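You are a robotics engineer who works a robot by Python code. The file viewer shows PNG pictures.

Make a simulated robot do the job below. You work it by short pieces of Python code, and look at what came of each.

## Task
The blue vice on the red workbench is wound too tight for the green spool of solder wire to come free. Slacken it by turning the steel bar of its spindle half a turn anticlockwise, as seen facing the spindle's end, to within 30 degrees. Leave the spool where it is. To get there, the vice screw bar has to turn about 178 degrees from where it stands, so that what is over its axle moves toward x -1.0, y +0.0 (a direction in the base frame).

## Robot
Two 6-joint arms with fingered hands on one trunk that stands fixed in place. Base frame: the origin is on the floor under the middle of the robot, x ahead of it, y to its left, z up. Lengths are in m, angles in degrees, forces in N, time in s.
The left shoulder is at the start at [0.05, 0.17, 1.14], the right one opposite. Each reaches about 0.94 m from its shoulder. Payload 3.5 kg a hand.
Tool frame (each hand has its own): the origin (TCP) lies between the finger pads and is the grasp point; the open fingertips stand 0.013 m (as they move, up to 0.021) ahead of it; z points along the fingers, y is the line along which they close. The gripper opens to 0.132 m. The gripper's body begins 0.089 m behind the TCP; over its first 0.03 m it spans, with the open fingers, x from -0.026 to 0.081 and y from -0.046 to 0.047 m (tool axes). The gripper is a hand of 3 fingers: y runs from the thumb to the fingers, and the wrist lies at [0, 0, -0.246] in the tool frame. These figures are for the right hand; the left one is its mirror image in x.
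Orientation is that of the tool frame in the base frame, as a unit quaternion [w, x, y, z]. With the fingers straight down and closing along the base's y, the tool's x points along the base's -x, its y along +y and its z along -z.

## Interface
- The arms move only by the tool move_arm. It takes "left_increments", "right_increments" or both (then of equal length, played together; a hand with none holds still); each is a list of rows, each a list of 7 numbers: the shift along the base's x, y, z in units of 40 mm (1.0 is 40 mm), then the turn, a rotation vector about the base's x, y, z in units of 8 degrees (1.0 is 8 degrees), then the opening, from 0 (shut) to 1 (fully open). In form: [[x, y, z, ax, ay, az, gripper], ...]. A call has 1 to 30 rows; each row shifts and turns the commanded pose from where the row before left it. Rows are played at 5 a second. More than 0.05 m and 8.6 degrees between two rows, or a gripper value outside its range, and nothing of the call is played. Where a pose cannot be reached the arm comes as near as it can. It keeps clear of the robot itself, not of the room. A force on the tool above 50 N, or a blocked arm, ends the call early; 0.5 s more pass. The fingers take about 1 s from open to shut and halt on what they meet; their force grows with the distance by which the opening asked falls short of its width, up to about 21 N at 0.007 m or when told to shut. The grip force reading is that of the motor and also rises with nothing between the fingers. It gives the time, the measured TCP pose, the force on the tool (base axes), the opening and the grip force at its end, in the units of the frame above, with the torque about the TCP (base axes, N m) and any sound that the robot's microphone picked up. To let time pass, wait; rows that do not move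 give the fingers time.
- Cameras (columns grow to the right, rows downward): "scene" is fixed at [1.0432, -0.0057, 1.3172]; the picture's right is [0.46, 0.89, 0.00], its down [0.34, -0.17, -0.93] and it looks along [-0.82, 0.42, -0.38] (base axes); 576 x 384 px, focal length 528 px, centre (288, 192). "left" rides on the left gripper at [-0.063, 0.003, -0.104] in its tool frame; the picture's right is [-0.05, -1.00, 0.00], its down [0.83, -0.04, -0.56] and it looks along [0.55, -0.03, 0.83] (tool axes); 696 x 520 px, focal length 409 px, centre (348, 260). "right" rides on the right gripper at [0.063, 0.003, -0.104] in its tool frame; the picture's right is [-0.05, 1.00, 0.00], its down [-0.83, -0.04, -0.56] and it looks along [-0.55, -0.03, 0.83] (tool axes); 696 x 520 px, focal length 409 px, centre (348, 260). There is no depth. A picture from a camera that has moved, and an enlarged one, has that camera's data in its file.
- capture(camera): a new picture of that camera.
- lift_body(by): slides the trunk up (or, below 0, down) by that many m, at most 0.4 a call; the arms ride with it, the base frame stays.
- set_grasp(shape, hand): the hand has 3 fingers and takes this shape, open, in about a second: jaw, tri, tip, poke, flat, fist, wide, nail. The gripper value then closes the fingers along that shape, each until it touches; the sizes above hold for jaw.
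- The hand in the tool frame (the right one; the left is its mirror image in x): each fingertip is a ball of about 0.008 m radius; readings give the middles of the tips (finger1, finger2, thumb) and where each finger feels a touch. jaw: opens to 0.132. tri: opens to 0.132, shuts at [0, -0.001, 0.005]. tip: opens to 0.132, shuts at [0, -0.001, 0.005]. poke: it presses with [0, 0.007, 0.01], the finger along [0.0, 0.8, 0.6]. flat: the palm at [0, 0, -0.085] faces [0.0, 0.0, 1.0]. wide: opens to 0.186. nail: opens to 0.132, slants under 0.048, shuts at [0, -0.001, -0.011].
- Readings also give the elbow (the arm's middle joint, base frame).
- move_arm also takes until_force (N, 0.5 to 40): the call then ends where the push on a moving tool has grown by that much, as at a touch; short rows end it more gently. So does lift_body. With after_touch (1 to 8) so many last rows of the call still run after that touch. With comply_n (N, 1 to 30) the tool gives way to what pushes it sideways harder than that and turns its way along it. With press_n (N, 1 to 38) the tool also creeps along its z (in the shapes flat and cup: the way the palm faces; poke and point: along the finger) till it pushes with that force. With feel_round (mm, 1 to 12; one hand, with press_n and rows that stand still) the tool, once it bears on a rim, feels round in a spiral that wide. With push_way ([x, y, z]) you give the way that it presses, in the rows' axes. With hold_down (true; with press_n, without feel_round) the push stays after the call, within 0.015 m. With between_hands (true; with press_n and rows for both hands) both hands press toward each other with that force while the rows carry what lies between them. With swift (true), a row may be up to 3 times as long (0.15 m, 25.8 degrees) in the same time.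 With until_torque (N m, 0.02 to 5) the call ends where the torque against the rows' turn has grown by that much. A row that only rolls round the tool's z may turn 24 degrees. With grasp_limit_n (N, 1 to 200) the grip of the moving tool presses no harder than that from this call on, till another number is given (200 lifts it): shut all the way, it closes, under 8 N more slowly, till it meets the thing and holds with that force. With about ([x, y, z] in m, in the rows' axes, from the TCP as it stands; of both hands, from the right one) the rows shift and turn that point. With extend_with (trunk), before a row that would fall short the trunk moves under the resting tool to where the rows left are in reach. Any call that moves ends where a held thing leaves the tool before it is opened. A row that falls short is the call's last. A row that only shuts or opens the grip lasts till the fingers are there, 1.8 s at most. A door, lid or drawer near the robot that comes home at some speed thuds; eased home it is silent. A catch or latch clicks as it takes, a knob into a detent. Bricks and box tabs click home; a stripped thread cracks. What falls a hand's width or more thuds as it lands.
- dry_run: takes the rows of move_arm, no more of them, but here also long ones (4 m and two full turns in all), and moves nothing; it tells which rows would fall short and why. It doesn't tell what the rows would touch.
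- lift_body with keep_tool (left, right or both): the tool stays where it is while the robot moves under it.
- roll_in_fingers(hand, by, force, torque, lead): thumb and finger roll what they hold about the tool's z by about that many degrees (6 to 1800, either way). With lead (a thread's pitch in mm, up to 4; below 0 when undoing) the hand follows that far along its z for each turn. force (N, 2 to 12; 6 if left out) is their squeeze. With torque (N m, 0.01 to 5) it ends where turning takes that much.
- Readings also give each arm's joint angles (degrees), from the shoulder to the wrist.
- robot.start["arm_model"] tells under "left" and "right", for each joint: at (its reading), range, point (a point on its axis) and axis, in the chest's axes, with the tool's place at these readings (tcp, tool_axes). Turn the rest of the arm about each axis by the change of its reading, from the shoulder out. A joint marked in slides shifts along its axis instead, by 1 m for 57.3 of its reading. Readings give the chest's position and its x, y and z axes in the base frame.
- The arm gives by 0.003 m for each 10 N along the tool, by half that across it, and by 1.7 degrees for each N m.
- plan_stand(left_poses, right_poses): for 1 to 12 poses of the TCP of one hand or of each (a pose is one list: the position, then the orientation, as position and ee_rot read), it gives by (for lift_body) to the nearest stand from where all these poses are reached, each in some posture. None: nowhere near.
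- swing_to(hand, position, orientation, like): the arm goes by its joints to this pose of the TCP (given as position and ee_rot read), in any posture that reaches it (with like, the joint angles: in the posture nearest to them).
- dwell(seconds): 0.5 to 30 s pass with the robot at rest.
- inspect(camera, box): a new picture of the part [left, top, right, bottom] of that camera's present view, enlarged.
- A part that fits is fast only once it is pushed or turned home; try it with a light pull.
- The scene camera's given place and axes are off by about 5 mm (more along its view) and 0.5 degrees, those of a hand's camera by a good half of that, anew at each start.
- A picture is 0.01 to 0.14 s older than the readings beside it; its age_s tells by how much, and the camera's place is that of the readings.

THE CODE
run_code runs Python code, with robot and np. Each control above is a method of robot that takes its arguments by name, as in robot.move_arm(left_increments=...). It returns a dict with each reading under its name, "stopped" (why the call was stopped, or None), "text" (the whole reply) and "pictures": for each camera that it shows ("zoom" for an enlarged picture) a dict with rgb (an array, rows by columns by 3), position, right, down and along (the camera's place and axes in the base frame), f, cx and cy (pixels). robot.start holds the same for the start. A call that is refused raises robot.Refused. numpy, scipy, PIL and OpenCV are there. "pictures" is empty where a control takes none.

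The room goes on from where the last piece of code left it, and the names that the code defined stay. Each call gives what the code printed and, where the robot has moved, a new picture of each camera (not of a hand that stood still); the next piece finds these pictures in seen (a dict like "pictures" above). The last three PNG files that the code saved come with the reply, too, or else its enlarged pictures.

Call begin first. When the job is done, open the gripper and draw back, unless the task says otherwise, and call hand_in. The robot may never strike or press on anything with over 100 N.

Request:
begin()

```text
The code runs in /workdir/runs/start0.
t: 0.0
left_position: [0.3672, 0.4596, 1.0848]
left_ee_rot: [-0.001, 0.0, 1.0, 0.0]
left_ft_force: [-0.2, -0.7, -0.9]
left_moment: [-0.02, 0.0, -0.02]
left_grip_width: 0.1317
left_gripper_force: 0.1
left_shape: jaw
left_fingertips: [[-0.0122, 0.0737, 0.005], [0.0115, 0.0734, 0.0043], [0.0006, -0.0748, 0.0039]]
left_joint angles: [42.4, 113.6, 0.0, 2.8, 0.0, -113.6, 47.6]
left_elbow: [0.3008, 0.3982, 1.2882]
right_position: [0.5791, 0.0793, 1.0927]
right_ee_rot: [0.001, -0.001, 1.0, 0.0]
right_ft_force: [1.0, 0.3, -1.3]
right_moment: [0.01, 0.01, 0.02]
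right_grip_width: 0.1318
right_gripper_force: 0.1
right_shape: jaw
right_fingertips: [[0.0115, 0.0741, 0.0056], [-0.0121, 0.0741, 0.005], [0.0006, -0.0754, 0.0038]]
right_joint angles: [-25.3, 108.5, 0.0, 11.3, 0.0, -108.5, -64.7]
right_elbow: [0.4937, 0.0392, 1.3035]
trunk travel left (down, up): [-0.625, 0.085]
chest position: [0.0006, -0.0002, 1.1434]
chest axes: [[1.0, -0.0002, 0.0], [0.0002, 1.0, -0.0006], [0.0, 0.0006, 1.0]]
at 0 s; pictures: scene, right, left
```

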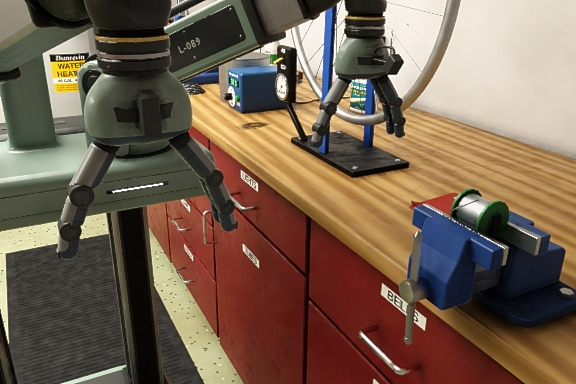

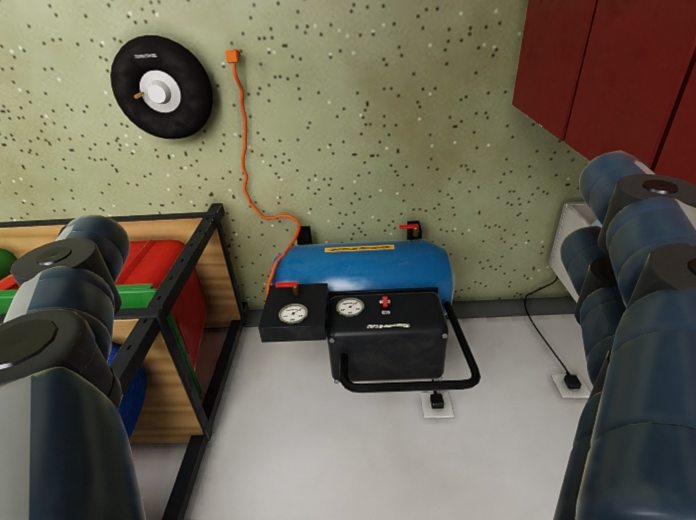

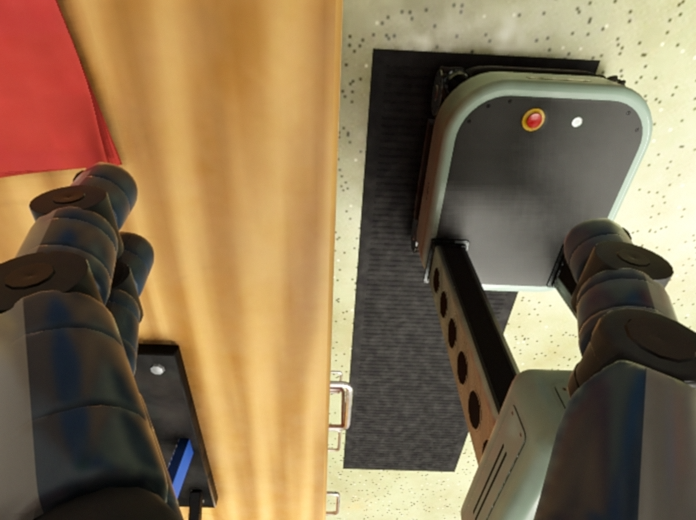

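```python
import json
print({k:v for k,v in robot.start.items() if k not in('pictures','text')})
for k,p in robot.start['pictures'].items():
    print(k,{a:b for a,b in p.items() if a!='rgb'})
r=robot.inspect(camera='scene',box=[370,170,576,360])
print(r['text'])
```

```text
{'stopped': None, 't': 0.0, 'left_position': [0.3672, 0.4596, 1.0848], 'left_ee_rot': [-0.001, 0.0, 1.0, 0.0], 'left_ft_force': [-0.2, -0.7, -0.9], 'left_moment': [-0.02, 0.0, -0.02], 'left_grip_width': 0.1317, 'left_gripper_force': 0.1, 'left_shape': 'jaw', 'left_fingertips': [[-0.0122, 0.0737, 0.005], [0.0115, 0.0734, 0.0043], [0.0006, -0.0748, 0.0039]], 'left_joint angles': [42.4, 113.6, 0.0, 2.8, 0.0, -113.6, 47.6], 'left_elbow': [0.3008, 0.3982, 1.2882], 'right_position': [0.5791, 0.0793, 1.0927], 'right_ee_rot': [0.001, -0.001, 1.0, 0.0], 'right_ft_force': [1.0, 0.3, -1.3], 'right_moment': [0.01, 0.01, 0.02], 'right_grip_width': 0.1318, 'right_gripper_force': 0.1, 'right_shape': 'jaw', 'right_fingertips': [[0.0115, 0.0741, 0.0056], [-0.0121, 0.0741, 0.005], [0.0006, -0.0754, 0.0038]], 'right_joint angles': [-25.3, 108.5, 0.0, 11.3, 0.0, -108.5, -64.7], 'right_elbow': [0.4937, 0.0392, 1.3035], 'trunk travel left (down, up)': [-0.625, 0.085], 'chest position': [0.0006, -0.0002, 1.1434], 'chest axes': [[1.0, -0.0002, 0.0], [0.0002, 1.0, -0.0006], [0.0, 0.0006, 1.0]], 'arm_model': {'left': {'at': [42.36, 113.59, 0.0, 2.8, 0.0, -113.59, 47.62], 'range': [[-107.0, 107.0], [38.0, 138.0], [0.0, 0.0], [0.0, 16.0], [-164.0, 164.0], [-115.0, 115.0], [-172.0, 172.0]], 'point': [[0.05, 0.1694, -0.1332], [0.05, 0.1693, -0.0032], [0.2532, 0.3545, 0.117], [0.2998, 0.397, 0.1446], [0.2998, 0.397, 0.1446], [0.3675, 0.4587, 0.1846], [0.3675, 0.4588, 0.1196]], 'axis': [[0.0, -0.0006, 1.0], [0.6738, -0.7389, -0.0005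], [0.0, 0.0, 0.0], [0.6771, 0.6173, 0.4006], [-0.6771, -0.6173, -0.4006], [0.6739, -0.7389, -0.0005], [0.0001, -0.0006, 1.0]], 'slides': [False, False, False, True, False, False, False], 'tcp': [0.3675, 0.4589, -0.0617], 'tool_axes': [[-1.0, 0.0002, 0.0001], [0.0002, 1.0, 0.0006], [-0.0001, 0.0006, -1.0]]}, 'right': {'at': [-25.28, 108.47, 0.0, 11.27, 0.0, -108.48, -64.7], 'range': [[-107.0, 107.0], [38.0, 138.0], [0.0, 0.0], [0.0, 16.0], [-164.0, 164.0], [-115.0, 115.0], [-172.0, 172.0]], 'point': [[0.05, -0.1706, -0.1334], [0.05, -0.1707, -0.0034], [0.3073, -0.0493, 0.0917], [0.4931, 0.0385, 0.1604], [0.4931, 0.0385, 0.1604], [0.5789, 0.0789, 0.1921], [0.5789, 0.079, 0.1271]], 'axis': [[0.0, 0.0006, -1.0], [0.4271, -0.9042, -0.0006], [0.0, 0.0, 0.0], [0.8576, 0.4049, 0.3171], [0.8576, 0.4049, 0.3171], [0.427, -0.9042, -0.0005], [0.0, 0.0005, -1.0]], 'slides': [False, False, False, True, False, False, False], 'tcp': [0.5789, 0.0791, -0.0542], 'tool_axes': [[-1.0, 0.0003, 0.0], [0.0003, 1.0, 0.0005], [0.0, 0.0005, -1.0]]}}}
scene {'position': array([ 1.0432, -0.0057,  1.3172]), 'right': array([0.4552, 0.8904, 0.    ]), 'down': array([ 0.3375, -0.1725, -0.9254]), 'along': array([-0.8239,  0.4212, -0.3791]), 'f': 527.5, 'cx': 288.0, 'cy': 192.0, 'age_s': 0.033}
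right {'position': array([0.517 , 0.0843, 1.1972]), 'right': array([ 5.290e-02,  9.986e-01, -7.000e-04]), 'down': array([ 0.8306, -0.0436,  0.5552]), 'along': array([ 0.5544, -0.0299, -0.8317]), 'f': 409.0, 'cx': 348.0, 'cy': 260.0, 'age_s': 0.033}
left {'position': array([0.4306, 0.4633, 1.1879]), 'right': array([ 5.060e-02, -9.987e-01,  8.000e-04]), 'down': array([-0.8311, -0.0417,  0.5545]), 'along': array([-0.5537, -0.0287, -0.8322]), 'f': 409.0, 'cx': 348.0, 'cy': 260.0, 'age_s': 0.017}
2.02 times; it has an f, cx and cy of its own
at 0 s; pictures: 002_zoom.png
```

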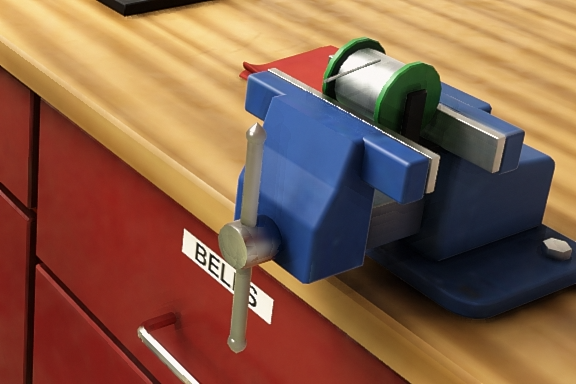

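```python
from scipy.spatial.transform import Rotation as Rot
from PIL import Image
def q2R(q): return Rot.from_quat([q[1],q[2],q[3],q[0]])
def R2q(R):
    q=R.as_quat(); return [float(q[3]),float(q[0]),float(q[1]),float(q[2])]
def axes(x,z):
    x=np.array(x,float);z=np.array(z,float);z/=np.linalg.norm(z);x=x-z*(x@z);x/=np.linalg.norm(x)
    return Rot.from_matrix(np.c_[x,np.cross(z,x),z])
last=dict(robot.start)
def rows_to(hand,p,R,g,step=0.03,ang=6,st=None):
    st=st or last
    p0=np.array(st[hand+'_position']);R0=q2R(st[hand+'_ee_rot'])
    d=np.array(p)-p0; rv=(R*R0.inv()).as_rotvec(degrees=True)
    n=int(max(1,np.ceil(np.linalg.norm(d)/step),np.ceil(np.linalg.norm(rv)/ang)))
    return [list(map(float,list(d/n/0.04)+list(rv/n/8)+[g])) for i in range(n)]
def ray(pic,u,v):
    d=pic['along']+pic['right']*(u-pic['cx'])/pic['f']+pic['down']*(v-pic['cy'])/pic['f']
    return np.array(pic['position']),d/np.linalg.norm(d)
def proj(pic,P):
    d=np.array(P)-pic['position']; z=d@pic['along']
    return pic['cx']+pic['f']*(d@pic['right'])/z, pic['cy']+pic['f']*(d@pic['down'])/z
def tri(rs):
    A=np.zeros((3,3));b=np.zeros(3)
    for o,d in rs:
        M=np.eye(3)-np.outer(d,d);A+=M;b+=M@o
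    P=np.linalg.solve(A,b)
    return P,[float(np.linalg.norm((np.eye(3)-np.outer(d,d))@(P-o))) for o,d in rs]
z0=r['pictures']['zoom']
S=robot.start['pictures']
print(tri([ray(S['left'],157,370),ray(S['scene'],337,133)]))
print(tri([ray(S['left'],157,370),ray(S['scene'],399,161)]))
o,d=ray(z0,232,245)
for y in (0.33,0.36,0.39,0.42): print(o+d*(y-o[1])/d[1])
Rv=axes([0,0,1],[0,1,0])
rows=rows_to('right',[0.6,0.18,1.03],Rv,1.0)
print(len(rows))
print(robot.dry_run(right_increments=rows)['text'])
```

```text
(array([0.23343452, 0.54058927, 1.03591764]), [0.024993920415258556, 0.02499392041525858])
(array([0.26923452, 0.58785645, 1.00997055]), [0.04014911561052213, 0.04014911561052201])
[0.6668551  0.33       1.00119752]
[0.63322284 0.36       0.9729578 ]
[0.59959059 0.39       0.94471808]
[0.56595834 0.42       0.91647836]
21
every row is in reach
right fingertips at the last pose, as now bent (base frame): [[0.674, 0.186, 1.04], [0.674, 0.186, 1.016], [0.525, 0.185, 1.029]]
at 0 s; pictures: scene
```

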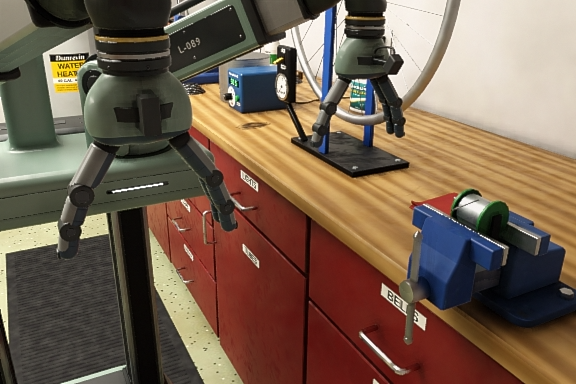

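```python
def show(r,h='right'):
    print('stopped',r['stopped'],'t',r['t'])
    for k in ('position','ee_rot','ft_force','moment','grip_width','gripper_force','joint angles','elbow','fingertips'):
        print(' ',k,r.get(h+'_'+k))
    print('  chest',r.get('chest position'))
last=robot.move_arm(right_increments=rows)
print(last['text'])
```

```text
t: 5.5
left_position: [0.3671, 0.4594, 1.087]
left_ee_rot: [-0.001, 0.0, 1.0, 0.0]
left_ft_force: [-0.4, -0.6, 0.4]
left_moment: [0.0, 0.0, -0.02]
left_grip_width: 0.1317
left_gripper_force: 0.0
left_shape: jaw
left_fingertips: [[-0.0122, 0.0737, 0.005], [0.0115, 0.0734, 0.0043], [0.0006, -0.0748, 0.0039]]
left_joint angles: [42.4, 113.8, 0.0, 2.8, 0.0, -113.9, 47.6]
left_elbow: [0.3003, 0.3983, 1.289]
right_position: [0.5991, 0.1814, 1.0276]
right_ee_rot: [-0.501, 0.501, 0.5, 0.498]
right_ft_force: [-0.5, 0.1, 0.3]
right_moment: [0.0, 0.02, -0.01]
right_grip_width: 0.1318
right_gripper_force: 0.1
right_shape: jaw
right_fingertips: [[0.0115, 0.0741, 0.0056], [-0.0121, 0.0741, 0.005], [0.0006, -0.0754, 0.0038]]
right_joint angles: [-10.7, 78.5, 0.0, 8.7, 92.0, -79.6, -11.4]
right_elbow: [0.5047, -0.0853, 1.0437]
right joints allow a turn about the tool's z of: [180.0, -160.0]
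trunk travel left (down, up): [-0.625, 0.085]
chest position: [0.0006, -0.0003, 1.1434]
chest axes: [[1.0, 0.0, 0.0], [0.0, 1.0, -0.0005], [0.0, 0.0005, 1.0]]
at 6 s; pictures: scene, right
```

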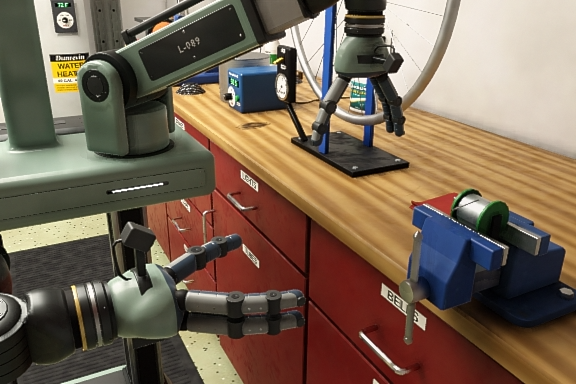

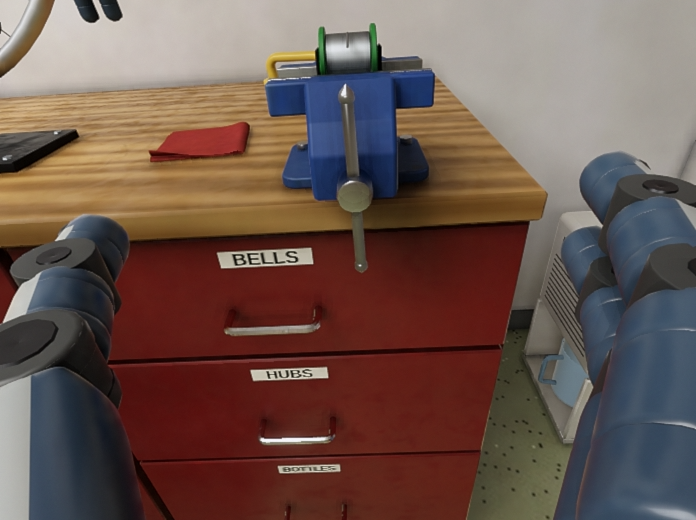

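```python
zr=robot.inspect(camera='right',box=[250,10,450,290])['pictures']['zoom']
zs=robot.inspect(camera='scene',box=[360,220,480,355])['pictures']['zoom']
print(zr['rgb'].shape,zs['rgb'].shape)
for z in (zr,zs): print({a:b for a,b in z.items() if a!='rgb'})
```

```text
(520, 696, 3) (384, 576, 3)
{'position': array([0.6037, 0.0763, 1.0914]), 'right': array([ 0.9984,  0.0016, -0.0559]), 'down': array([-0.0456, -0.5565, -0.8296]), 'along': array([-0.0325,  0.8308, -0.5555]), 'f': 759.6, 'cx': 344.3, 'cy': 464.3, 'age_s': 0.042}
{'position': array([ 1.0432, -0.0057,  1.3172]), 'right': array([0.4552, 0.8904, 0.    ]), 'down': array([ 0.3375, -0.1725, -0.9254]), 'along': array([-0.8239,  0.4212, -0.3791]), 'f': 1500.5, 'cx': -87.5, 'cy': -79.6, 'age_s': 0.042}
at 6 s; pictures: 007_zoom.png, 008_zoom.png
```

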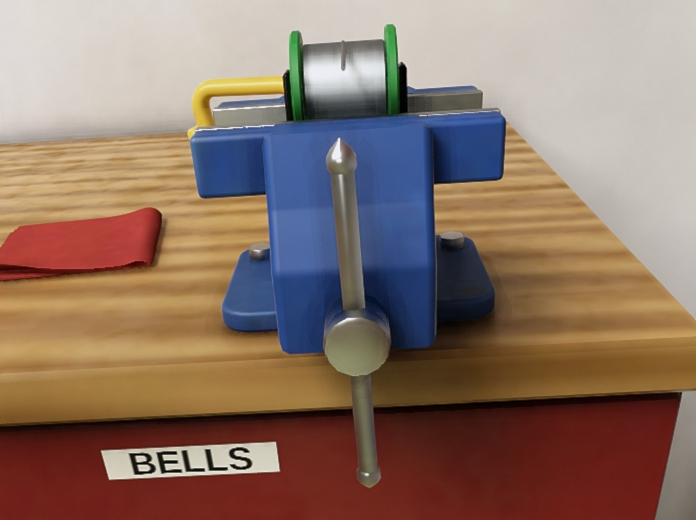

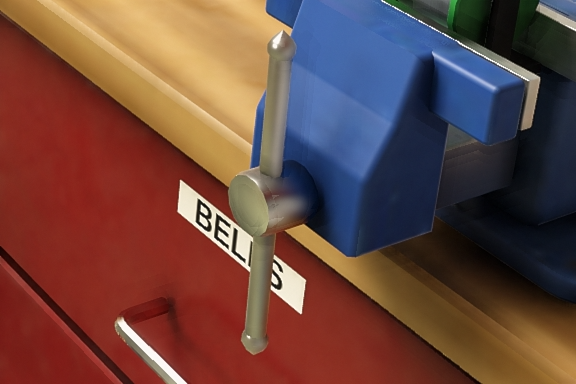

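```python
for n,a,b in [('hub',(357,346),(248,205)),('top',(342,157),(281,47)),('bot',(369,476),(255,342)),('toptip',(339,138),(282,32)),('jaw front R top',(504,114),(522,83)),('jaw front R bot',(501,178),(500,145)),('body bot R',(434,347),(355,257))]:
    print(n,tri([ray(zr,*a),ray(zs,*b)]))
```

```text
hub (array([0.60093268, 0.38919959, 0.94512333]), [0.0005593936147605003, 0.0005593936147605175])
top (array([0.59922929, 0.40000991, 1.02239449]), [0.001789010101931065, 0.0017890101019311755])
bot (array([0.60337885, 0.39948247, 0.86745527]), [0.00010443620642372853, 0.00010443620642373961])
toptip (array([0.59852535, 0.40025136, 1.02943216]), [0.0019534622435668815, 0.0019534622435667215])
jaw front R top (array([0.67447651, 0.46172287, 1.02502707]), [0.001022020907850521, 0.00102202090785074])
jaw front R bot (array([0.67378955, 0.45582894, 0.9974642 ]), [0.001269842685777796, 0.0012698426857776157])
body bot R (array([0.6381067 , 0.41989565, 0.92939476]), [0.0006000262476431659, 0.0006000262476431845])
at 6 s; pictures: none, as the robot has not moved
```

```python
Rv2=Rot.from_euler('z',-35,degrees=True)*Rv
rows=rows_to('right',[0.50,0.27,1.02],Rv2,1.0)
d=robot.dry_run(right_increments=rows);print(d['text'])
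if 'every row is in reach' in d['text']:
    last=robot.move_arm(right_increments=rows);show(last)
    z2=robot.inspect(camera='right',box=[200,0,520,380])['pictures']['zoom']
```

```text
right hand would fall short: row 6 (row 6: joint 3 at its end (1 is at the shoulder); short by 0.021 m and 6.0 degrees; the last pose is in reach with the trunk moved by 0.05 m; with extend_with the robot looks for a place from which the rows are in reach)
right fingertips at the last pose, as now bent (base frame): [[0.564, 0.231, 1.033], [0.564, 0.231, 1.009], [0.442, 0.316, 1.02]]
at 6 s; pictures: scene
```

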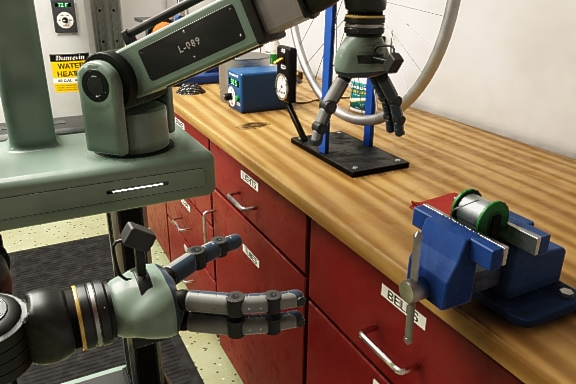

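```python
Rv2=Rot.from_euler('z',-25,degrees=True)*Rv
rows=rows_to('right',[0.52,0.30,1.02],Rv2,1.0)
d=robot.dry_run(right_increments=rows);print(d['text'])
if 'every row is in reach' in d['text']:
    last=robot.move_arm(right_increments=rows);show(last)
    z2=robot.inspect(camera='right',box=[230,0,600,400])['pictures']['zoom']
```

```text
every row is in reach
right fingertips at the last pose, as now bent (base frame): [[0.59, 0.272, 1.033], [0.59, 0.272, 1.009], [0.455, 0.334, 1.021]]
stopped None t 7.1
  position [0.5201, 0.2995, 1.0216]
  ee_rot [-0.381, 0.595, 0.379, 0.598]
  ft_force [0.5, -0.4, -0.4]
  moment [-0.02, -0.02, 0.02]
  grip_width 0.1319
  gripper_force 0.0
  joint angles [-33.9, 74.4, 0.0, 2.2, 114.6, -34.6, -28.8]
  elbow [0.3363, 0.0223, 1.0422]
  fingertips [[0.0115, 0.0741, 0.0056], [-0.0121, 0.0741, 0.005], [0.0006, -0.0754, 0.0038]]
  chest [0.0005, -0.0002, 1.1434]
at 7 s; pictures: scene, right, 013_zoom.png
```

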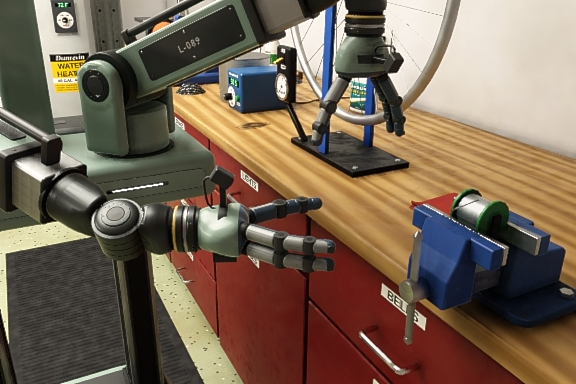

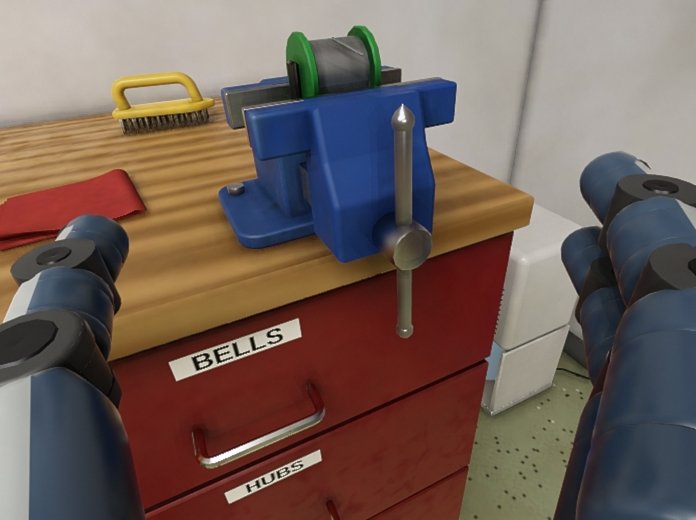

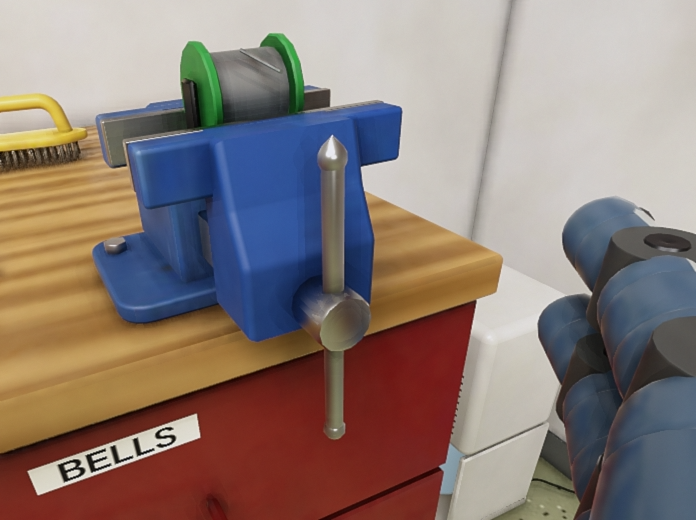

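```python
pts={'hub':((357,346),(248,205),(346,325)),'top':((342,157),(281,47),(332,156)),'bot':((369,476),(255,342),(334,430)),'toptip':((339,138),(282,32),(333,135))}
for n,(a,b,c) in pts.items():
    print(n,'3v',tri([ray(zr,*a),ray(zs,*b),ray(z2,*c)]),'\n   hand only',tri([ray(zr,*a),ray(z2,*c)]))
print('body bot L',tri([ray(zr,284,352),ray(z2,252,341)]))
print('jaw L top',tri([ray(zr,193,137),ray(z2,134,152)]))
print('jaw R top',tri([ray(zr,504,114),ray(z2,402,107)]))
print('bench corner top',tri([ray(seen['right'],533,197),ray(zr,(547-348)*759.6/409+344.3,(191-260)*759.6/409+464.3)]))
```

```text
hub 3v (array([0.60160081, 0.38780199, 0.94556046]), [0.0011176882168050792, 0.0005946557504801406, 0.000930458263086784]) 
   hand only (array([0.60060736, 0.38498232, 0.94719768]), [0.0004508560931047261, 0.0004508560931049354])
top 3v (array([0.59948865, 0.39954378, 1.02245036]), [0.0019450590992947958, 0.0016558013568771705, 0.00033020725390644145]) 
   hand only (array([0.59837761, 0.39720429, 1.02378459]), [0.0008360183909800841, 0.0008360183909801862])
bot 3v (array([0.60375164, 0.39838512, 0.86776569]), [0.0004349442782571053, 0.000739959873961257, 0.0009828045442392382]) 
   hand only (array([0.60321873, 0.39645072, 0.86900004]), [0.0004074642111922528, 0.00040746421119208895])
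toptip 3v (array([0.59925816, 0.39911143, 1.03014913]), [0.002006609526823615, 0.0021172149855215256, 0.0007274268066414496]) 
   hand only (array([0.59773307, 0.39577975, 1.03180785]), [0.00024156548250687206, 0.00024156548250702097])
body bot L (array([0.56449711, 0.41588802, 0.93171956]), [0.0003188031298052562, 0.00031880312980505645])
jaw L top (array([0.52906408, 0.45263993, 1.02469451]), [0.000981748116321948, 0.0009817481163222153])
jaw R top (array([0.67122691, 0.44695418, 1.02728654]), [0.001177264921220835, 0.0011772649212207697])
bench corner top (array([0.80235645, 0.47541483, 0.89920502]), [0.0011880259532033772, 0.001188025953203295])
at 7 s; pictures: none, as the robot has not moved
```

```python
rows=rows_to('right',[0.60,0.27,1.0],Rv,0.35)
last=robot.move_arm(right_increments=rows);show(last)
rows=[[0,0,0,0,178.3/12/8,0,0.35]]*12
d=robot.dry_run(right_increments=rows);print(d['text'])
if 'every row is in reach' in d['text']:
    last=robot.move_arm(right_increments=rows);print(last['text'])
```

```text
stopped None t 8.8
  position [0.6014, 0.2705, 0.9993]
  ee_rot [-0.499, 0.501, 0.499, 0.5]
  ft_force [0.4, 0.1, -0.1]
  moment [0.03, -0.03, -0.01]
  grip_width 0.0521
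  gripper_force 0.0
  joint angles [-19.3, 76.2, 0.0, 10.4, 94.8, -71.2, -14.6]
  elbow [0.5077, -0.0092, 1.0229]
  fingertips [[0.0113, 0.0322, 0.0059], [-0.012, 0.0321, 0.0057], [0.0001, -0.038, 0.0044]]
  chest [0.0006, -0.0002, 1.1434]
every row is in reach
right fingertips at the last pose, as now bent (base frame): [[0.569, 0.276, 0.986], [0.568, 0.276, 1.01], [0.638, 0.275, 1.0]]
t: 11.8
left_position: [0.3673, 0.4601, 1.0868]
left_ee_rot: [-0.001, 0.0, 1.0, 0.0]
left_ft_force: [-0.2, -0.2, -0.1]
left_moment: [0.01, -0.01, 0.0]
left_grip_width: 0.1317
left_gripper_force: 0.0
left_shape: jaw
left_fingertips: [[-0.0122, 0.0737, 0.005], [0.0115, 0.0734, 0.0043], [0.0006, -0.0748, 0.0039]]
left_joint angles: [42.4, 113.8, 0.0, 2.8, 0.0, -113.8, 47.6]
left_elbow: [0.3003, 0.3983, 1.289]
right_position: [0.6004, 0.27, 0.9992]
right_ee_rot: [-0.506, 0.508, -0.493, -0.493]
right_ft_force: [-0.2, -0.3, -0.4]
right_moment: [0.03, -0.01, -0.02]
right_grip_width: 0.0455
right_gripper_force: 0.0
right_shape: jaw
right_fingertips: [[0.0117, 0.0305, 0.0061], [-0.0118, 0.0309, 0.0052], [-0.0006, -0.0322, 0.0042]]
right_joint angles: [-19.3, 76.2, 0.0, 10.4, 94.7, -71.4, 163.8]
right_elbow: [0.5098, -0.0099, 1.0202]
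right joints allow a turn about the tool's z of: [0.0, -330.0]
trunk travel left (down, up): [-0.625, 0.085]
chest position: [0.0006, -0.0002, 1.1434]
chest axes: [[1.0, 0.0, 0.0], [0.0, 1.0, -0.0006], [0.0, 0.0006, 1.0]]
at 12 s; pictures: scene, right
```

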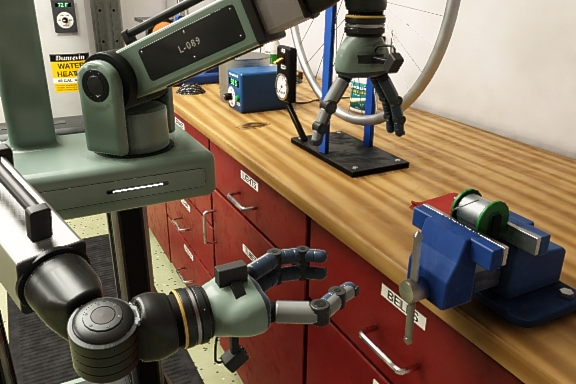

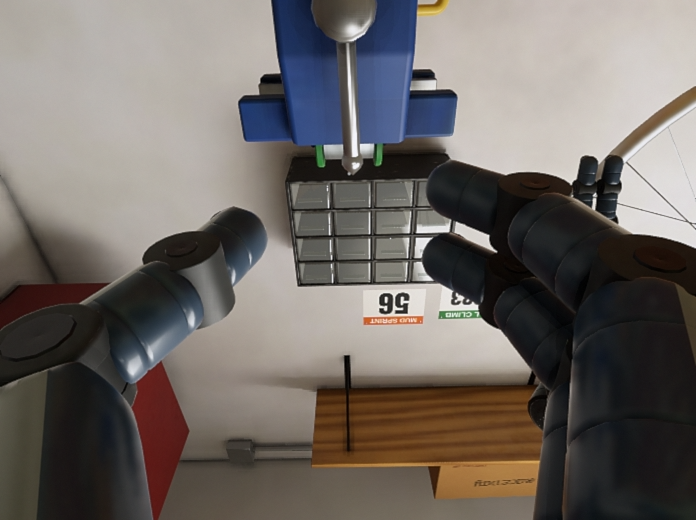

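```python
v3=seen['right']
for n,P in [('hub',[0.601,0.387,0.946]),('top',[0.599,0.398,1.023])]: print(n,proj(v3,P))
tilt=np.radians(1.7)
u=np.array([-np.sin(tilt),0,np.cos(tilt)])
Rg=axes(-u,[0,1,0])
C=np.array([0.601,0.398,0.946])
rows=rows_to('right',C+0.052*u+[0,-0.05,0],Rg,0.35,step=0.02)
last=robot.move_arm(right_increments=rows+[[0,0,0,0,0,0,0.35]]);show(last)
v4=robot.capture(camera='right')['pictures']['right']
for n,P in [('hub',[0.601,0.387,0.946]),('top',[0.599,0.398,1.023])]: print(n,proj(v4,P))
```

```text
hub (np.float64(343.576999700203), np.float64(16.78023528675743))
top (np.float64(350.8238890168673), np.float64(167.17991258368482))
stopped None t 13.4
  position [0.6002, 0.3476, 0.9991]
  ee_rot [0.51, -0.507, 0.491, 0.492]
  ft_force [0.7, 0.4, -0.2]
  moment [0.0, 0.0, 0.0]
  grip_width 0.0455
  gripper_force 0.0
  joint angles [-26.3, 76.6, 0.0, 12.0, 96.9, -64.4, 163.0]
  elbow [0.512, 0.0588, 1.0185]
  fingertips [[0.0117, 0.0305, 0.0061], [-0.0118, 0.0309, 0.0052], [-0.0006, -0.0322, 0.0042]]
  chest [0.0006, -0.0001, 1.1434]
hub (np.float64(342.5424969342579), np.float64(28.086890782737044))
top (np.float64(352.0100850023568), np.float64(229.96157131730118))
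at 13 s; pictures: scene, right
```

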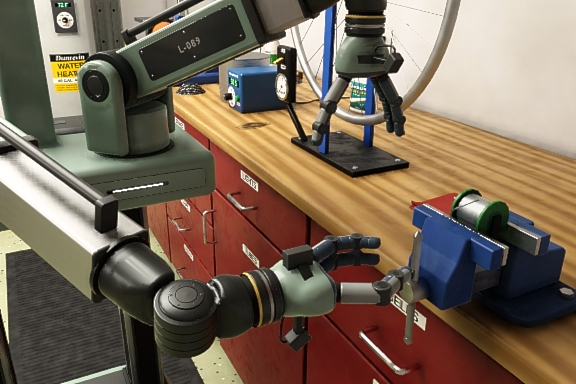

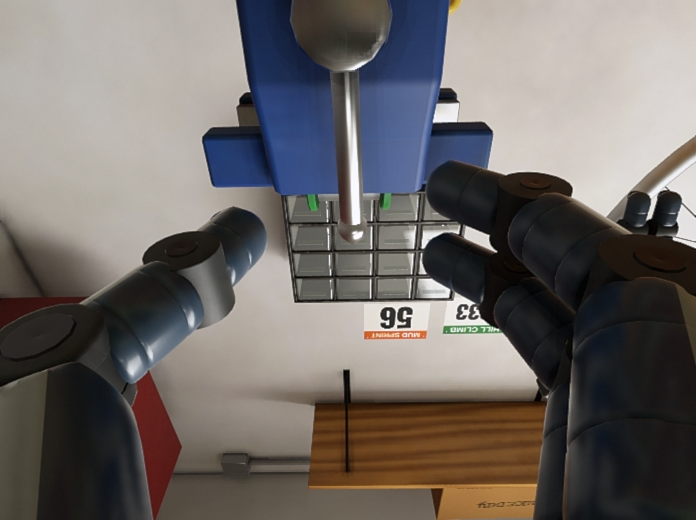

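```python
rows=rows_to('right',C+0.052*u+[0,-0.001,0],Rg,0.35,step=0.01)
last=robot.move_arm(right_increments=rows,until_force=5);show(last)
zs2=robot.inspect(camera='scene',box=[340,200,500,355])['pictures']['zoom']
```

```text
stopped None t 15.9
  position [0.5996, 0.3967, 0.9971]
  ee_rot [-0.506, 0.508, -0.495, -0.49]
  ft_force [-1.0, 0.1, 0.5]
  moment [0.0, -0.03, -0.01]
  grip_width 0.0455
  gripper_force 0.1
  joint angles [-30.3, 77.2, 0.0, 13.3, 97.0, -60.4, 163.8]
  elbow [0.5164, 0.1031, 1.019]
  fingertips [[0.0117, 0.0305, 0.0061], [-0.0118, 0.0309, 0.0052], [-0.0006, -0.0322, 0.0042]]
  chest [0.0006, -0.0, 1.1434]
at 16 s; pictures: scene, right, 023_zoom.png
```

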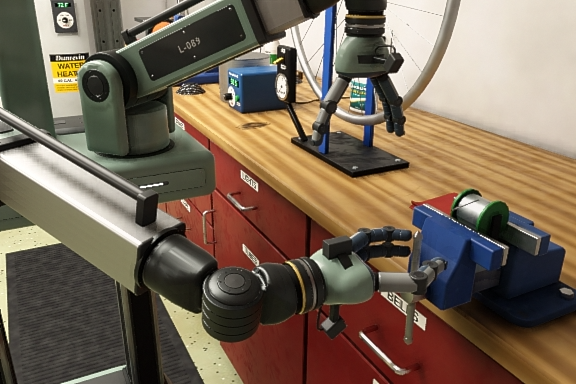

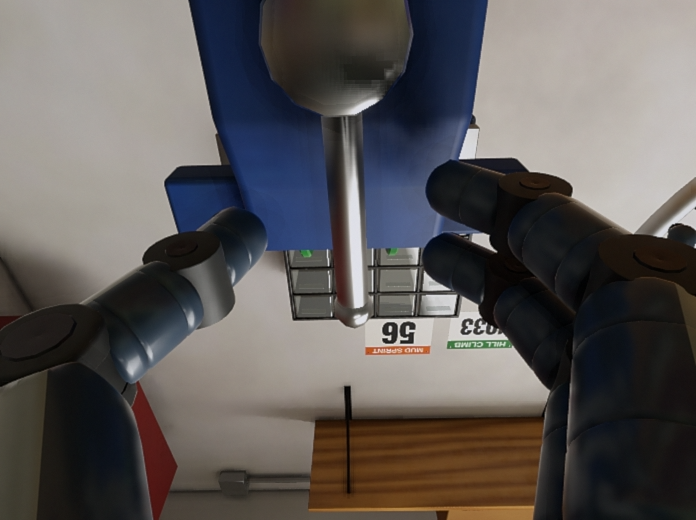

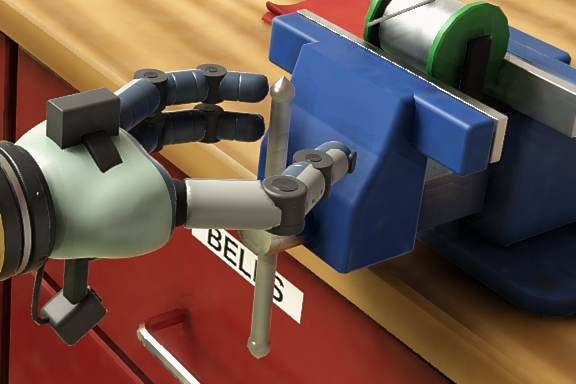

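```python
v5=seen['right']
print('top',tri([ray(v3,352,164),ray(v4,351,229),ray(v5,353,311)]))
print('top all',tri([ray(v3,352,164),ray(v4,351,229),ray(v5,353,311),ray(zr,342,157),ray(z2,332,156)]))
print('hub',tri([ray(v4,341,26),ray(v5,335,47),ray(zr,357,346),ray(z2,346,325)]))
last=robot.move_arm(right_increments=[[0,0,0,0,0,0,0.2],[0,0,0,0,0,0,0.1],[0,0,0,0,0,0,0.0],[0,0,0,0,0,0,0],[0,0,0,0,0,0,0]]);print(last['text'])
zs2=robot.inspect(camera='scene',box=[340,200,500,355])['pictures']['zoom']
```

```text
top (array([0.59910859, 0.3867779 , 1.01665942]), [0.0008231417121235458, 0.0005250105009144676, 0.0005351882960878251])
top all (array([0.5988918 , 0.39754069, 1.02316405]), [0.002205420637863167, 0.0009571613155628995, 0.0023605280991565425, 0.001419692234634787, 0.0004717951946404824])
hub (array([0.60146509, 0.38664638, 0.9460476 ]), [0.0006290772595110531, 0.000780964545432534, 0.0010426356616159843, 0.0004967789467419915])
t: 18.9
left_position: [0.3679, 0.4609, 1.0833]
left_ee_rot: [-0.001, 0.0, 1.0, 0.0]
left_ft_force: [0.0, 0.1, 0.1]
left_mean force: [0.09, 0.03, 0.01]
left_moment: [0.01, 0.01, 0.01]
left_grip_width: 0.1317
left_gripper_force: 0.0
left_shape: jaw
left_fingertips: [[-0.0122, 0.0737, 0.005], [0.0115, 0.0734, 0.0043], [0.0006, -0.0748, 0.0039]]
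left_joint angles: [42.4, 113.5, 0.0, 2.8, 0.0, -113.6, 47.6]
left_elbow: [0.2996, 0.399, 1.2862]
right_position: [0.5995, 0.403, 0.9963]
right_ee_rot: [-0.506, 0.509, -0.494, -0.491]
right_ft_force: [3.5, 8.8, 3.5]
right_mean force: [0.87, 2.16, 0.54]
right_moment: [0.0, 0.0, -0.03]
right_grip_width: 0.0087
right_gripper_force: 21.0
right_shape: jaw
right_fingertips: [[0.0112, 0.0059, 0.0033], [-0.012, 0.0073, 0.0032], [0.0003, -0.0064, 0.0007]]
right_touch: [[0.0117, 0.004, -0.0034], [-0.011, 0.0035, -0.0028], [-0.0002, -0.0032, -0.0043]]
right_joint angles: [-30.6, 77.2, 0.0, 13.5, 97.2, -60.2, 163.6]
right_elbow: [0.5155, 0.1033, 1.0189]
right joints allow a turn about the tool's z of: [0.0, -330.0]
trunk travel left (down, up): [-0.625, 0.085]
chest position: [0.0002, 0.0032, 1.1435]
chest axes: [[1.0, 0.0002, -0.0001], [-0.0002, 1.0, -0.0015], [0.0001, 0.0015, 1.0]]
at 19 s; pictures: scene, right, 026_zoom.png
```

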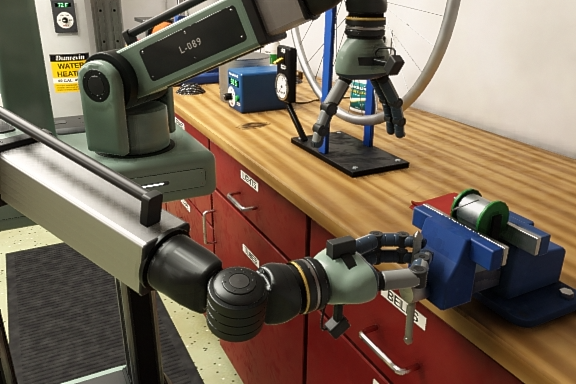

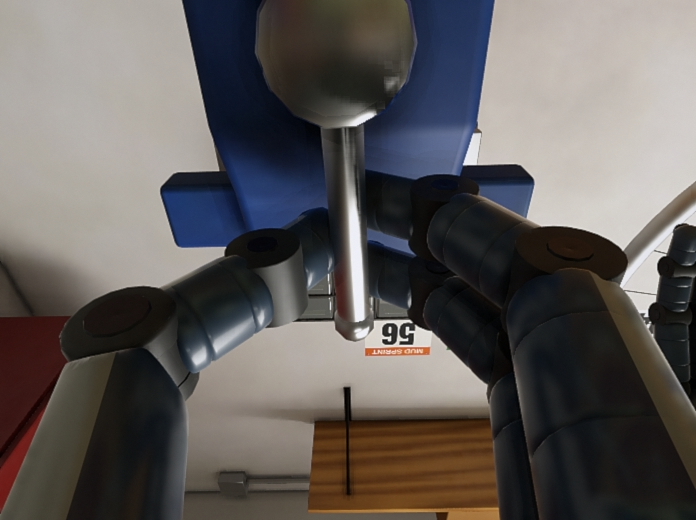

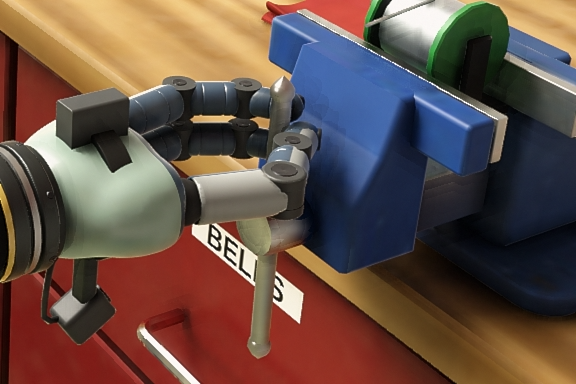

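```python
last=robot.move_arm(right_increments=[[0,0,0,0,0,0,0.2]]*4);show(last)
last=robot.dwell(seconds=1.0);show(last)
p=np.array(last['right_position'])
tgt=np.array([0.5995,0.392,0.9975])
dd=(tgt-p)/0.04
last=robot.move_arm(right_increments=[[dd[0],dd[1],dd[2],0,0,0,0.2]]+[[0,0,0,0,0,0,0.2]]*3);show(last)
last=robot.move_arm(right_increments=[[0,0,0,0,0,0,0.1]]+[[0,0,0,0,0,0,0.0]]*5);print(last['text'])
```

```text
stopped None t 22.3
  position [0.6002, 0.4067, 1.0]
  ee_rot [-0.506, 0.509, -0.495, -0.49]
  ft_force [0.4, -1.5, 1.5]
  moment [-0.02, -0.01, 0.02]
  grip_width 0.0265
  gripper_force 0.2
  joint angles [-30.9, 77.6, 0.0, 13.6, 97.0, -59.8, 164.1]
  elbow [0.5164, 0.1084, 1.0182]
  fingertips [[0.0122, 0.0211, 0.0049], [-0.0116, 0.0211, 0.0057], [0.0002, -0.0218, 0.0042]]
  chest [0.0002, 0.0016, 1.1436]
stopped None t 23.3
  position [0.6, 0.4064, 1.0]
  ee_rot [-0.505, 0.508, -0.495, -0.492]
  ft_force [-0.1, -2.6, 1.0]
  moment [-0.03, -0.02, 0.02]
  grip_width 0.0264
  gripper_force 0.0
  joint angles [-30.9, 77.6, 0.0, 13.6, 96.9, -59.9, 164.1]
  elbow [0.5164, 0.1084, 1.0182]
  fingertips [[0.012, 0.0223, 0.0048], [-0.0116, 0.0211, 0.0057], [0.0002, -0.0218, 0.0042]]
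  chest [0.0002, 0.0015, 1.1436]
stopped None t 24.2
  position [0.5988, 0.3829, 0.9947]
  ee_rot [-0.506, 0.509, -0.494, -0.491]
  ft_force [1.6, 0.4, -0.2]
  moment [0.02, -0.01, 0.01]
  grip_width 0.0263
  gripper_force 0.1
  joint angles [-29.1, 76.8, 0.0, 12.9, 96.9, -61.6, 163.4]
  elbow [0.5143, 0.0914, 1.0146]
  fingertips [[0.0109, 0.0209, 0.0049], [-0.0116, 0.0211, 0.0057], [0.0002, -0.0218, 0.0042]]
  chest [0.0002, 0.0018, 1.1436]
t: 26.6
left_position: [0.3673, 0.4599, 1.0871]
left_ee_rot: [-0.001, 0.0, 1.0, 0.0]
left_ft_force: [-0.9, -0.3, 0.0]
left_mean force: [-0.04, 0.0, -0.14]
left_moment: [0.02, 0.01, -0.03]
left_grip_width: 0.1317
left_gripper_force: 0.1
left_shape: jaw
left_fingertips: [[-0.0122, 0.0737, 0.005], [0.0115, 0.0734, 0.0043], [0.0006, -0.0748, 0.0039]]
left_joint angles: [42.4, 113.8, 0.0, 2.8, 0.0, -113.8, 47.6]
left_elbow: [0.3005, 0.3967, 1.2913]
right_position: [0.5979, 0.382, 0.9946]
right_ee_rot: [-0.506, 0.509, -0.494, -0.49]
right_ft_force: [-0.7, -2.1, 0.8]
right_mean force: [-0.48, -0.67, 0.1]
right_moment: [0.03, 0.01, -0.01]
right_grip_width: 0.0005
right_gripper_force: 4.6
right_shape: jaw
right_fingertips: [[0.0123, 0.0073, 0.0046], [-0.0122, 0.0066, 0.0043], [0.0002, -0.0033, 0.0023]]
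right_touch: [[0.0108, 0.0029, 0.0099], [-0.0099, 0.0033, 0.0075], [0.0002, 0.0001, 0.0079]]
right_joint angles: [-29.1, 76.8, 0.0, 12.9, 96.9, -61.7, 163.5]
right_elbow: [0.5154, 0.0857, 1.0139]
right joints allow a turn about the tool's z of: [10.0, -330.0]
trunk travel left (down, up): [-0.625, 0.085]
chest position: [0.0001, 0.0015, 1.1436]
chest axes: [[1.0, 0.0, 0.0001], [0.0, 1.0, -0.0005], [-0.0001, 0.0005, 1.0]]
at 27 s; pictures: scene, right, left
```

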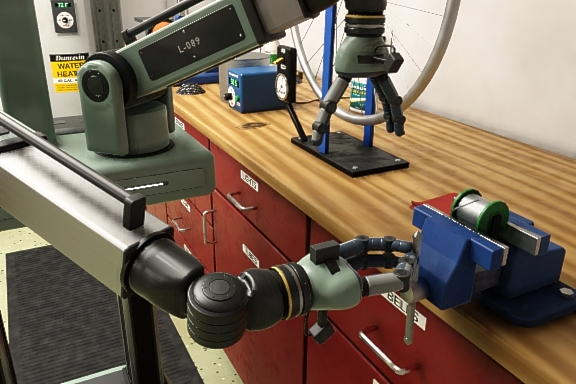

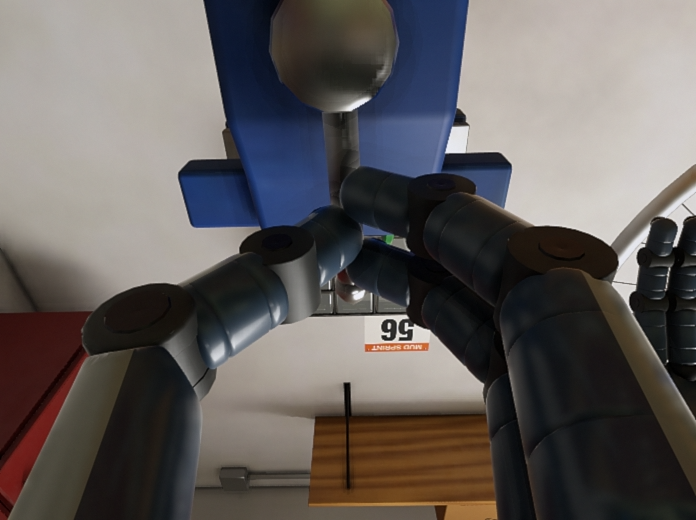

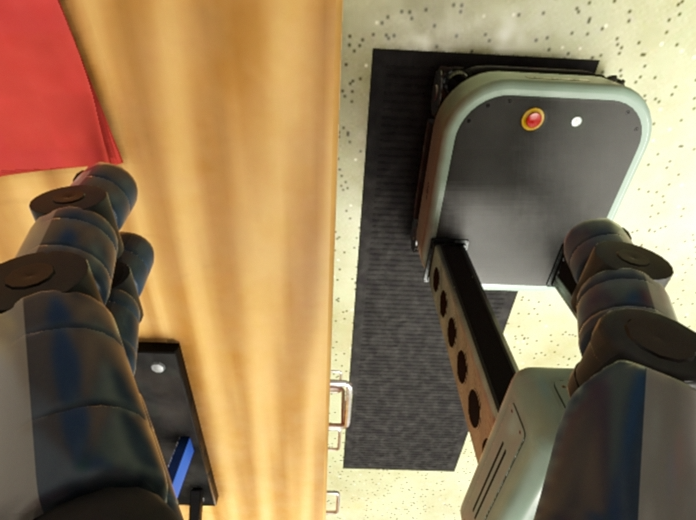

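```python
last=robot.move_arm(right_increments=[[0,0,0,0,0,0,0.2]]*4);show(last)
last=robot.move_arm(right_increments=[[0.0005/0.04/2,0.0105/0.04/2,0.0025/0.04/2,0,0,0,0.2]]*2+[[0,0,0,0,0,0,0.2]]*4);show(last)
```

```text
stopped None t 28.2
  position [0.6002, 0.3832, 0.994]
  ee_rot [-0.506, 0.508, -0.494, -0.491]
  ft_force [-0.2, 0.1, -0.2]
  moment [0.03, 0.0, -0.04]
  grip_width 0.0257
  gripper_force 0.0
  joint angles [-29.1, 76.8, 0.0, 12.9, 96.9, -61.6, 163.4]
  elbow [0.5133, 0.0901, 1.0157]
  fingertips [[0.0121, 0.0215, 0.006], [-0.0112, 0.0213, 0.0053], [0.0002, -0.0216, 0.0039]]
  chest [0.0002, 0.0017, 1.1436]
stopped None t 29.5
  position [0.6008, 0.3936, 0.9963]
  ee_rot [-0.506, 0.508, -0.494, -0.491]
  ft_force [-0.3, 0.2, -0.3]
  moment [-0.01, 0.01, 0.0]
  grip_width 0.0257
  gripper_force 0.2
  joint angles [-30.0, 77.1, 0.0, 13.2, 97.0, -60.7, 163.7]
  elbow [0.5164, 0.0983, 1.0196]
  fingertips [[0.0121, 0.0215, 0.006], [-0.0112, 0.0213, 0.0053], [0.0002, -0.0216, 0.0039]]
  chest [0.0002, 0.0018, 1.1436]
at 30 s; pictures: scene, right
```

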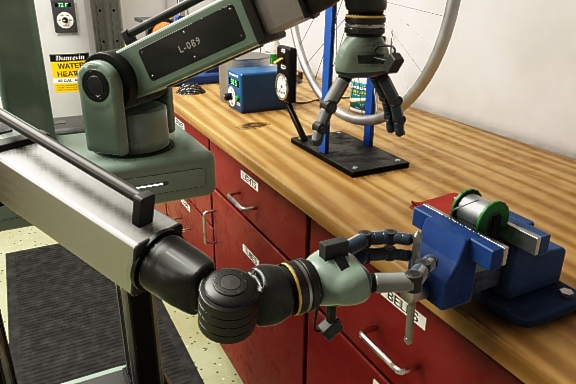

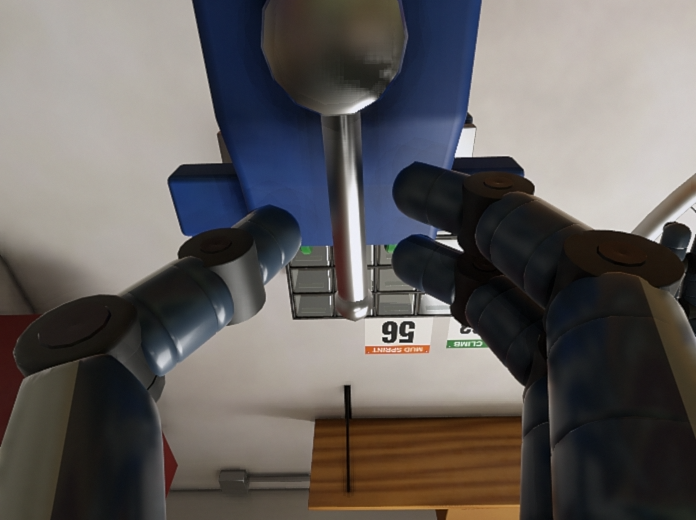

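```python
last=robot.move_arm(right_increments=[[-0.0005/0.04,-0.002/0.04,0,0,0,0,0.2]]+[[0,0,0,0,0,0,0.2]]*3);show(last)
last=robot.move_arm(right_increments=[[0,0,0,0,0,0,0.1]]+[[0,0,0,0,0,0,0.0]]*6);show(last);print(last.get('right_touch'),last.get('right_mean force'))
```

```text
stopped None t 30.4
  position [0.5994, 0.3921, 0.9972]
  ee_rot [-0.506, 0.508, -0.495, -0.491]
  ft_force [0.8, -0.6, -0.1]
  moment [0.0, 0.01, 0.01]
  grip_width 0.0257
  gripper_force 0.0
  joint angles [-29.8, 77.1, 0.0, 13.1, 97.0, -60.9, 163.7]
  elbow [0.5146, 0.1002, 1.0154]
  fingertips [[0.0121, 0.0215, 0.006], [-0.0112, 0.0213, 0.0053], [0.0002, -0.0216, 0.0039]]
  chest [0.0002, 0.0018, 1.1436]
stopped None t 32.8
  position [0.5992, 0.3922, 0.9972]
  ee_rot [-0.506, 0.508, -0.495, -0.491]
  ft_force [0.5, 0.4, -0.1]
  moment [-0.02, 0.0, -0.03]
  grip_width 0.0107
  gripper_force 21.1
  joint angles [-29.9, 77.1, 0.0, 13.1, 97.0, -60.8, 163.7]
  elbow [0.5158, 0.0942, 1.0146]
  fingertips [[0.0124, 0.0111, 0.0038], [-0.0122, 0.0106, 0.0038], [0.0, -0.0101, 0.0019]]
  chest [0.0003, 0.0018, 1.1436]
[[0.011, 0.0049, 0.0033], [-0.0125, 0.0066, 0.0039], [0.0007, -0.0036, 0.0041]] [0.11, 0.25, 0.01]
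at 33 s; pictures: scene, right
```

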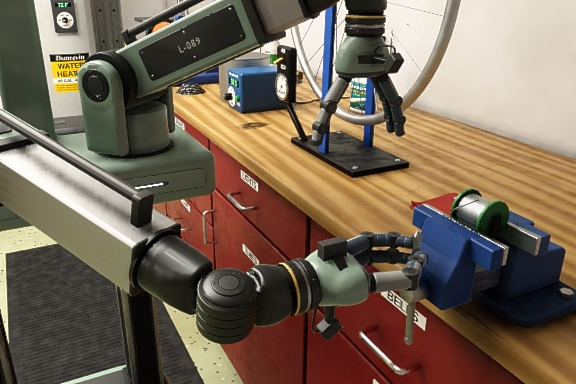

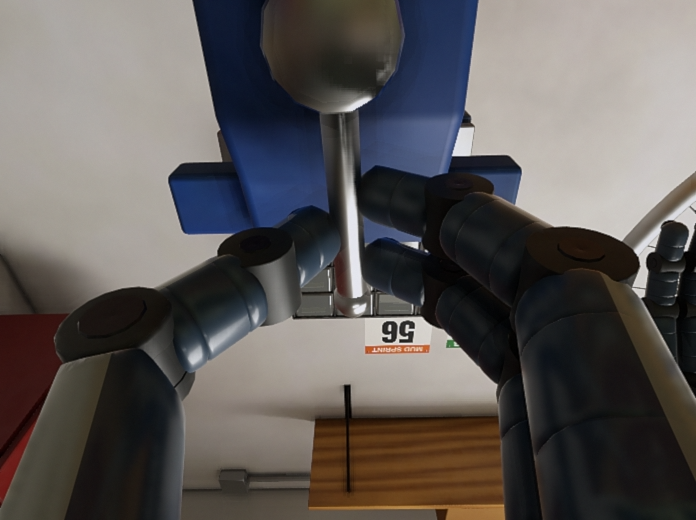

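```python
AX=np.array([0.6010,0.396,0.946])
def about():
    p=np.array(last['right_position']); a=AX-p; a[1]=0; return [float(x) for x in a]
R_start=q2R(last['right_ee_rot'])
def turned(): 
    rv=(q2R(last['right_ee_rot'])*R_start.inv()).as_rotvec(degrees=True); return rv
try:
    print(robot.dry_run(right_increments=[[0,0,0,0,-178/24/8,0,0]]*24,about=about())['text'])
except Exception as e: print(e)
last=robot.move_arm(right_increments=[[0,0,0,0,-2/8,0,0]]*8,about=about());show(last);print(last.get('right_touch'),turned())
print([l for l in last['text'].split('\n') if 'sound' in l or 'heard' in l])
```

```text
every row is in reach
right fingertips at the last pose, as now bent (base frame): [[0.612, 0.395, 0.907], [0.612, 0.395, 0.883], [0.591, 0.393, 0.895]]
stopped None t 35.0
  position [0.5932, 0.3897, 0.9938]
  ee_rot [0.571, -0.567, 0.423, 0.417]
  ft_force [16.7, -1.7, 1.5]
  moment [0.03, 0.22, -0.09]
  grip_width 0.0102
  gripper_force 20.6
  joint angles [-30.0, 76.7, 0.0, 12.7, 97.7, -60.3, 147.4]
  elbow [0.5056, 0.0936, 1.0173]
  fingertips [[0.0122, 0.0094, 0.0039], [-0.012, 0.0038, 0.0019], [-0.0004, -0.0153, 0.004]]
  chest [0.0009, 0.0018, 1.1437]
[[0.0138, 0.0023, 0.005], [-0.0094, -0.0036, 0.0043], [-0.0011, -0.0093, 0.0063]] [  0.21695327 -15.53238319  -0.41115402]
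[]
at 35 s; pictures: scene, right
```

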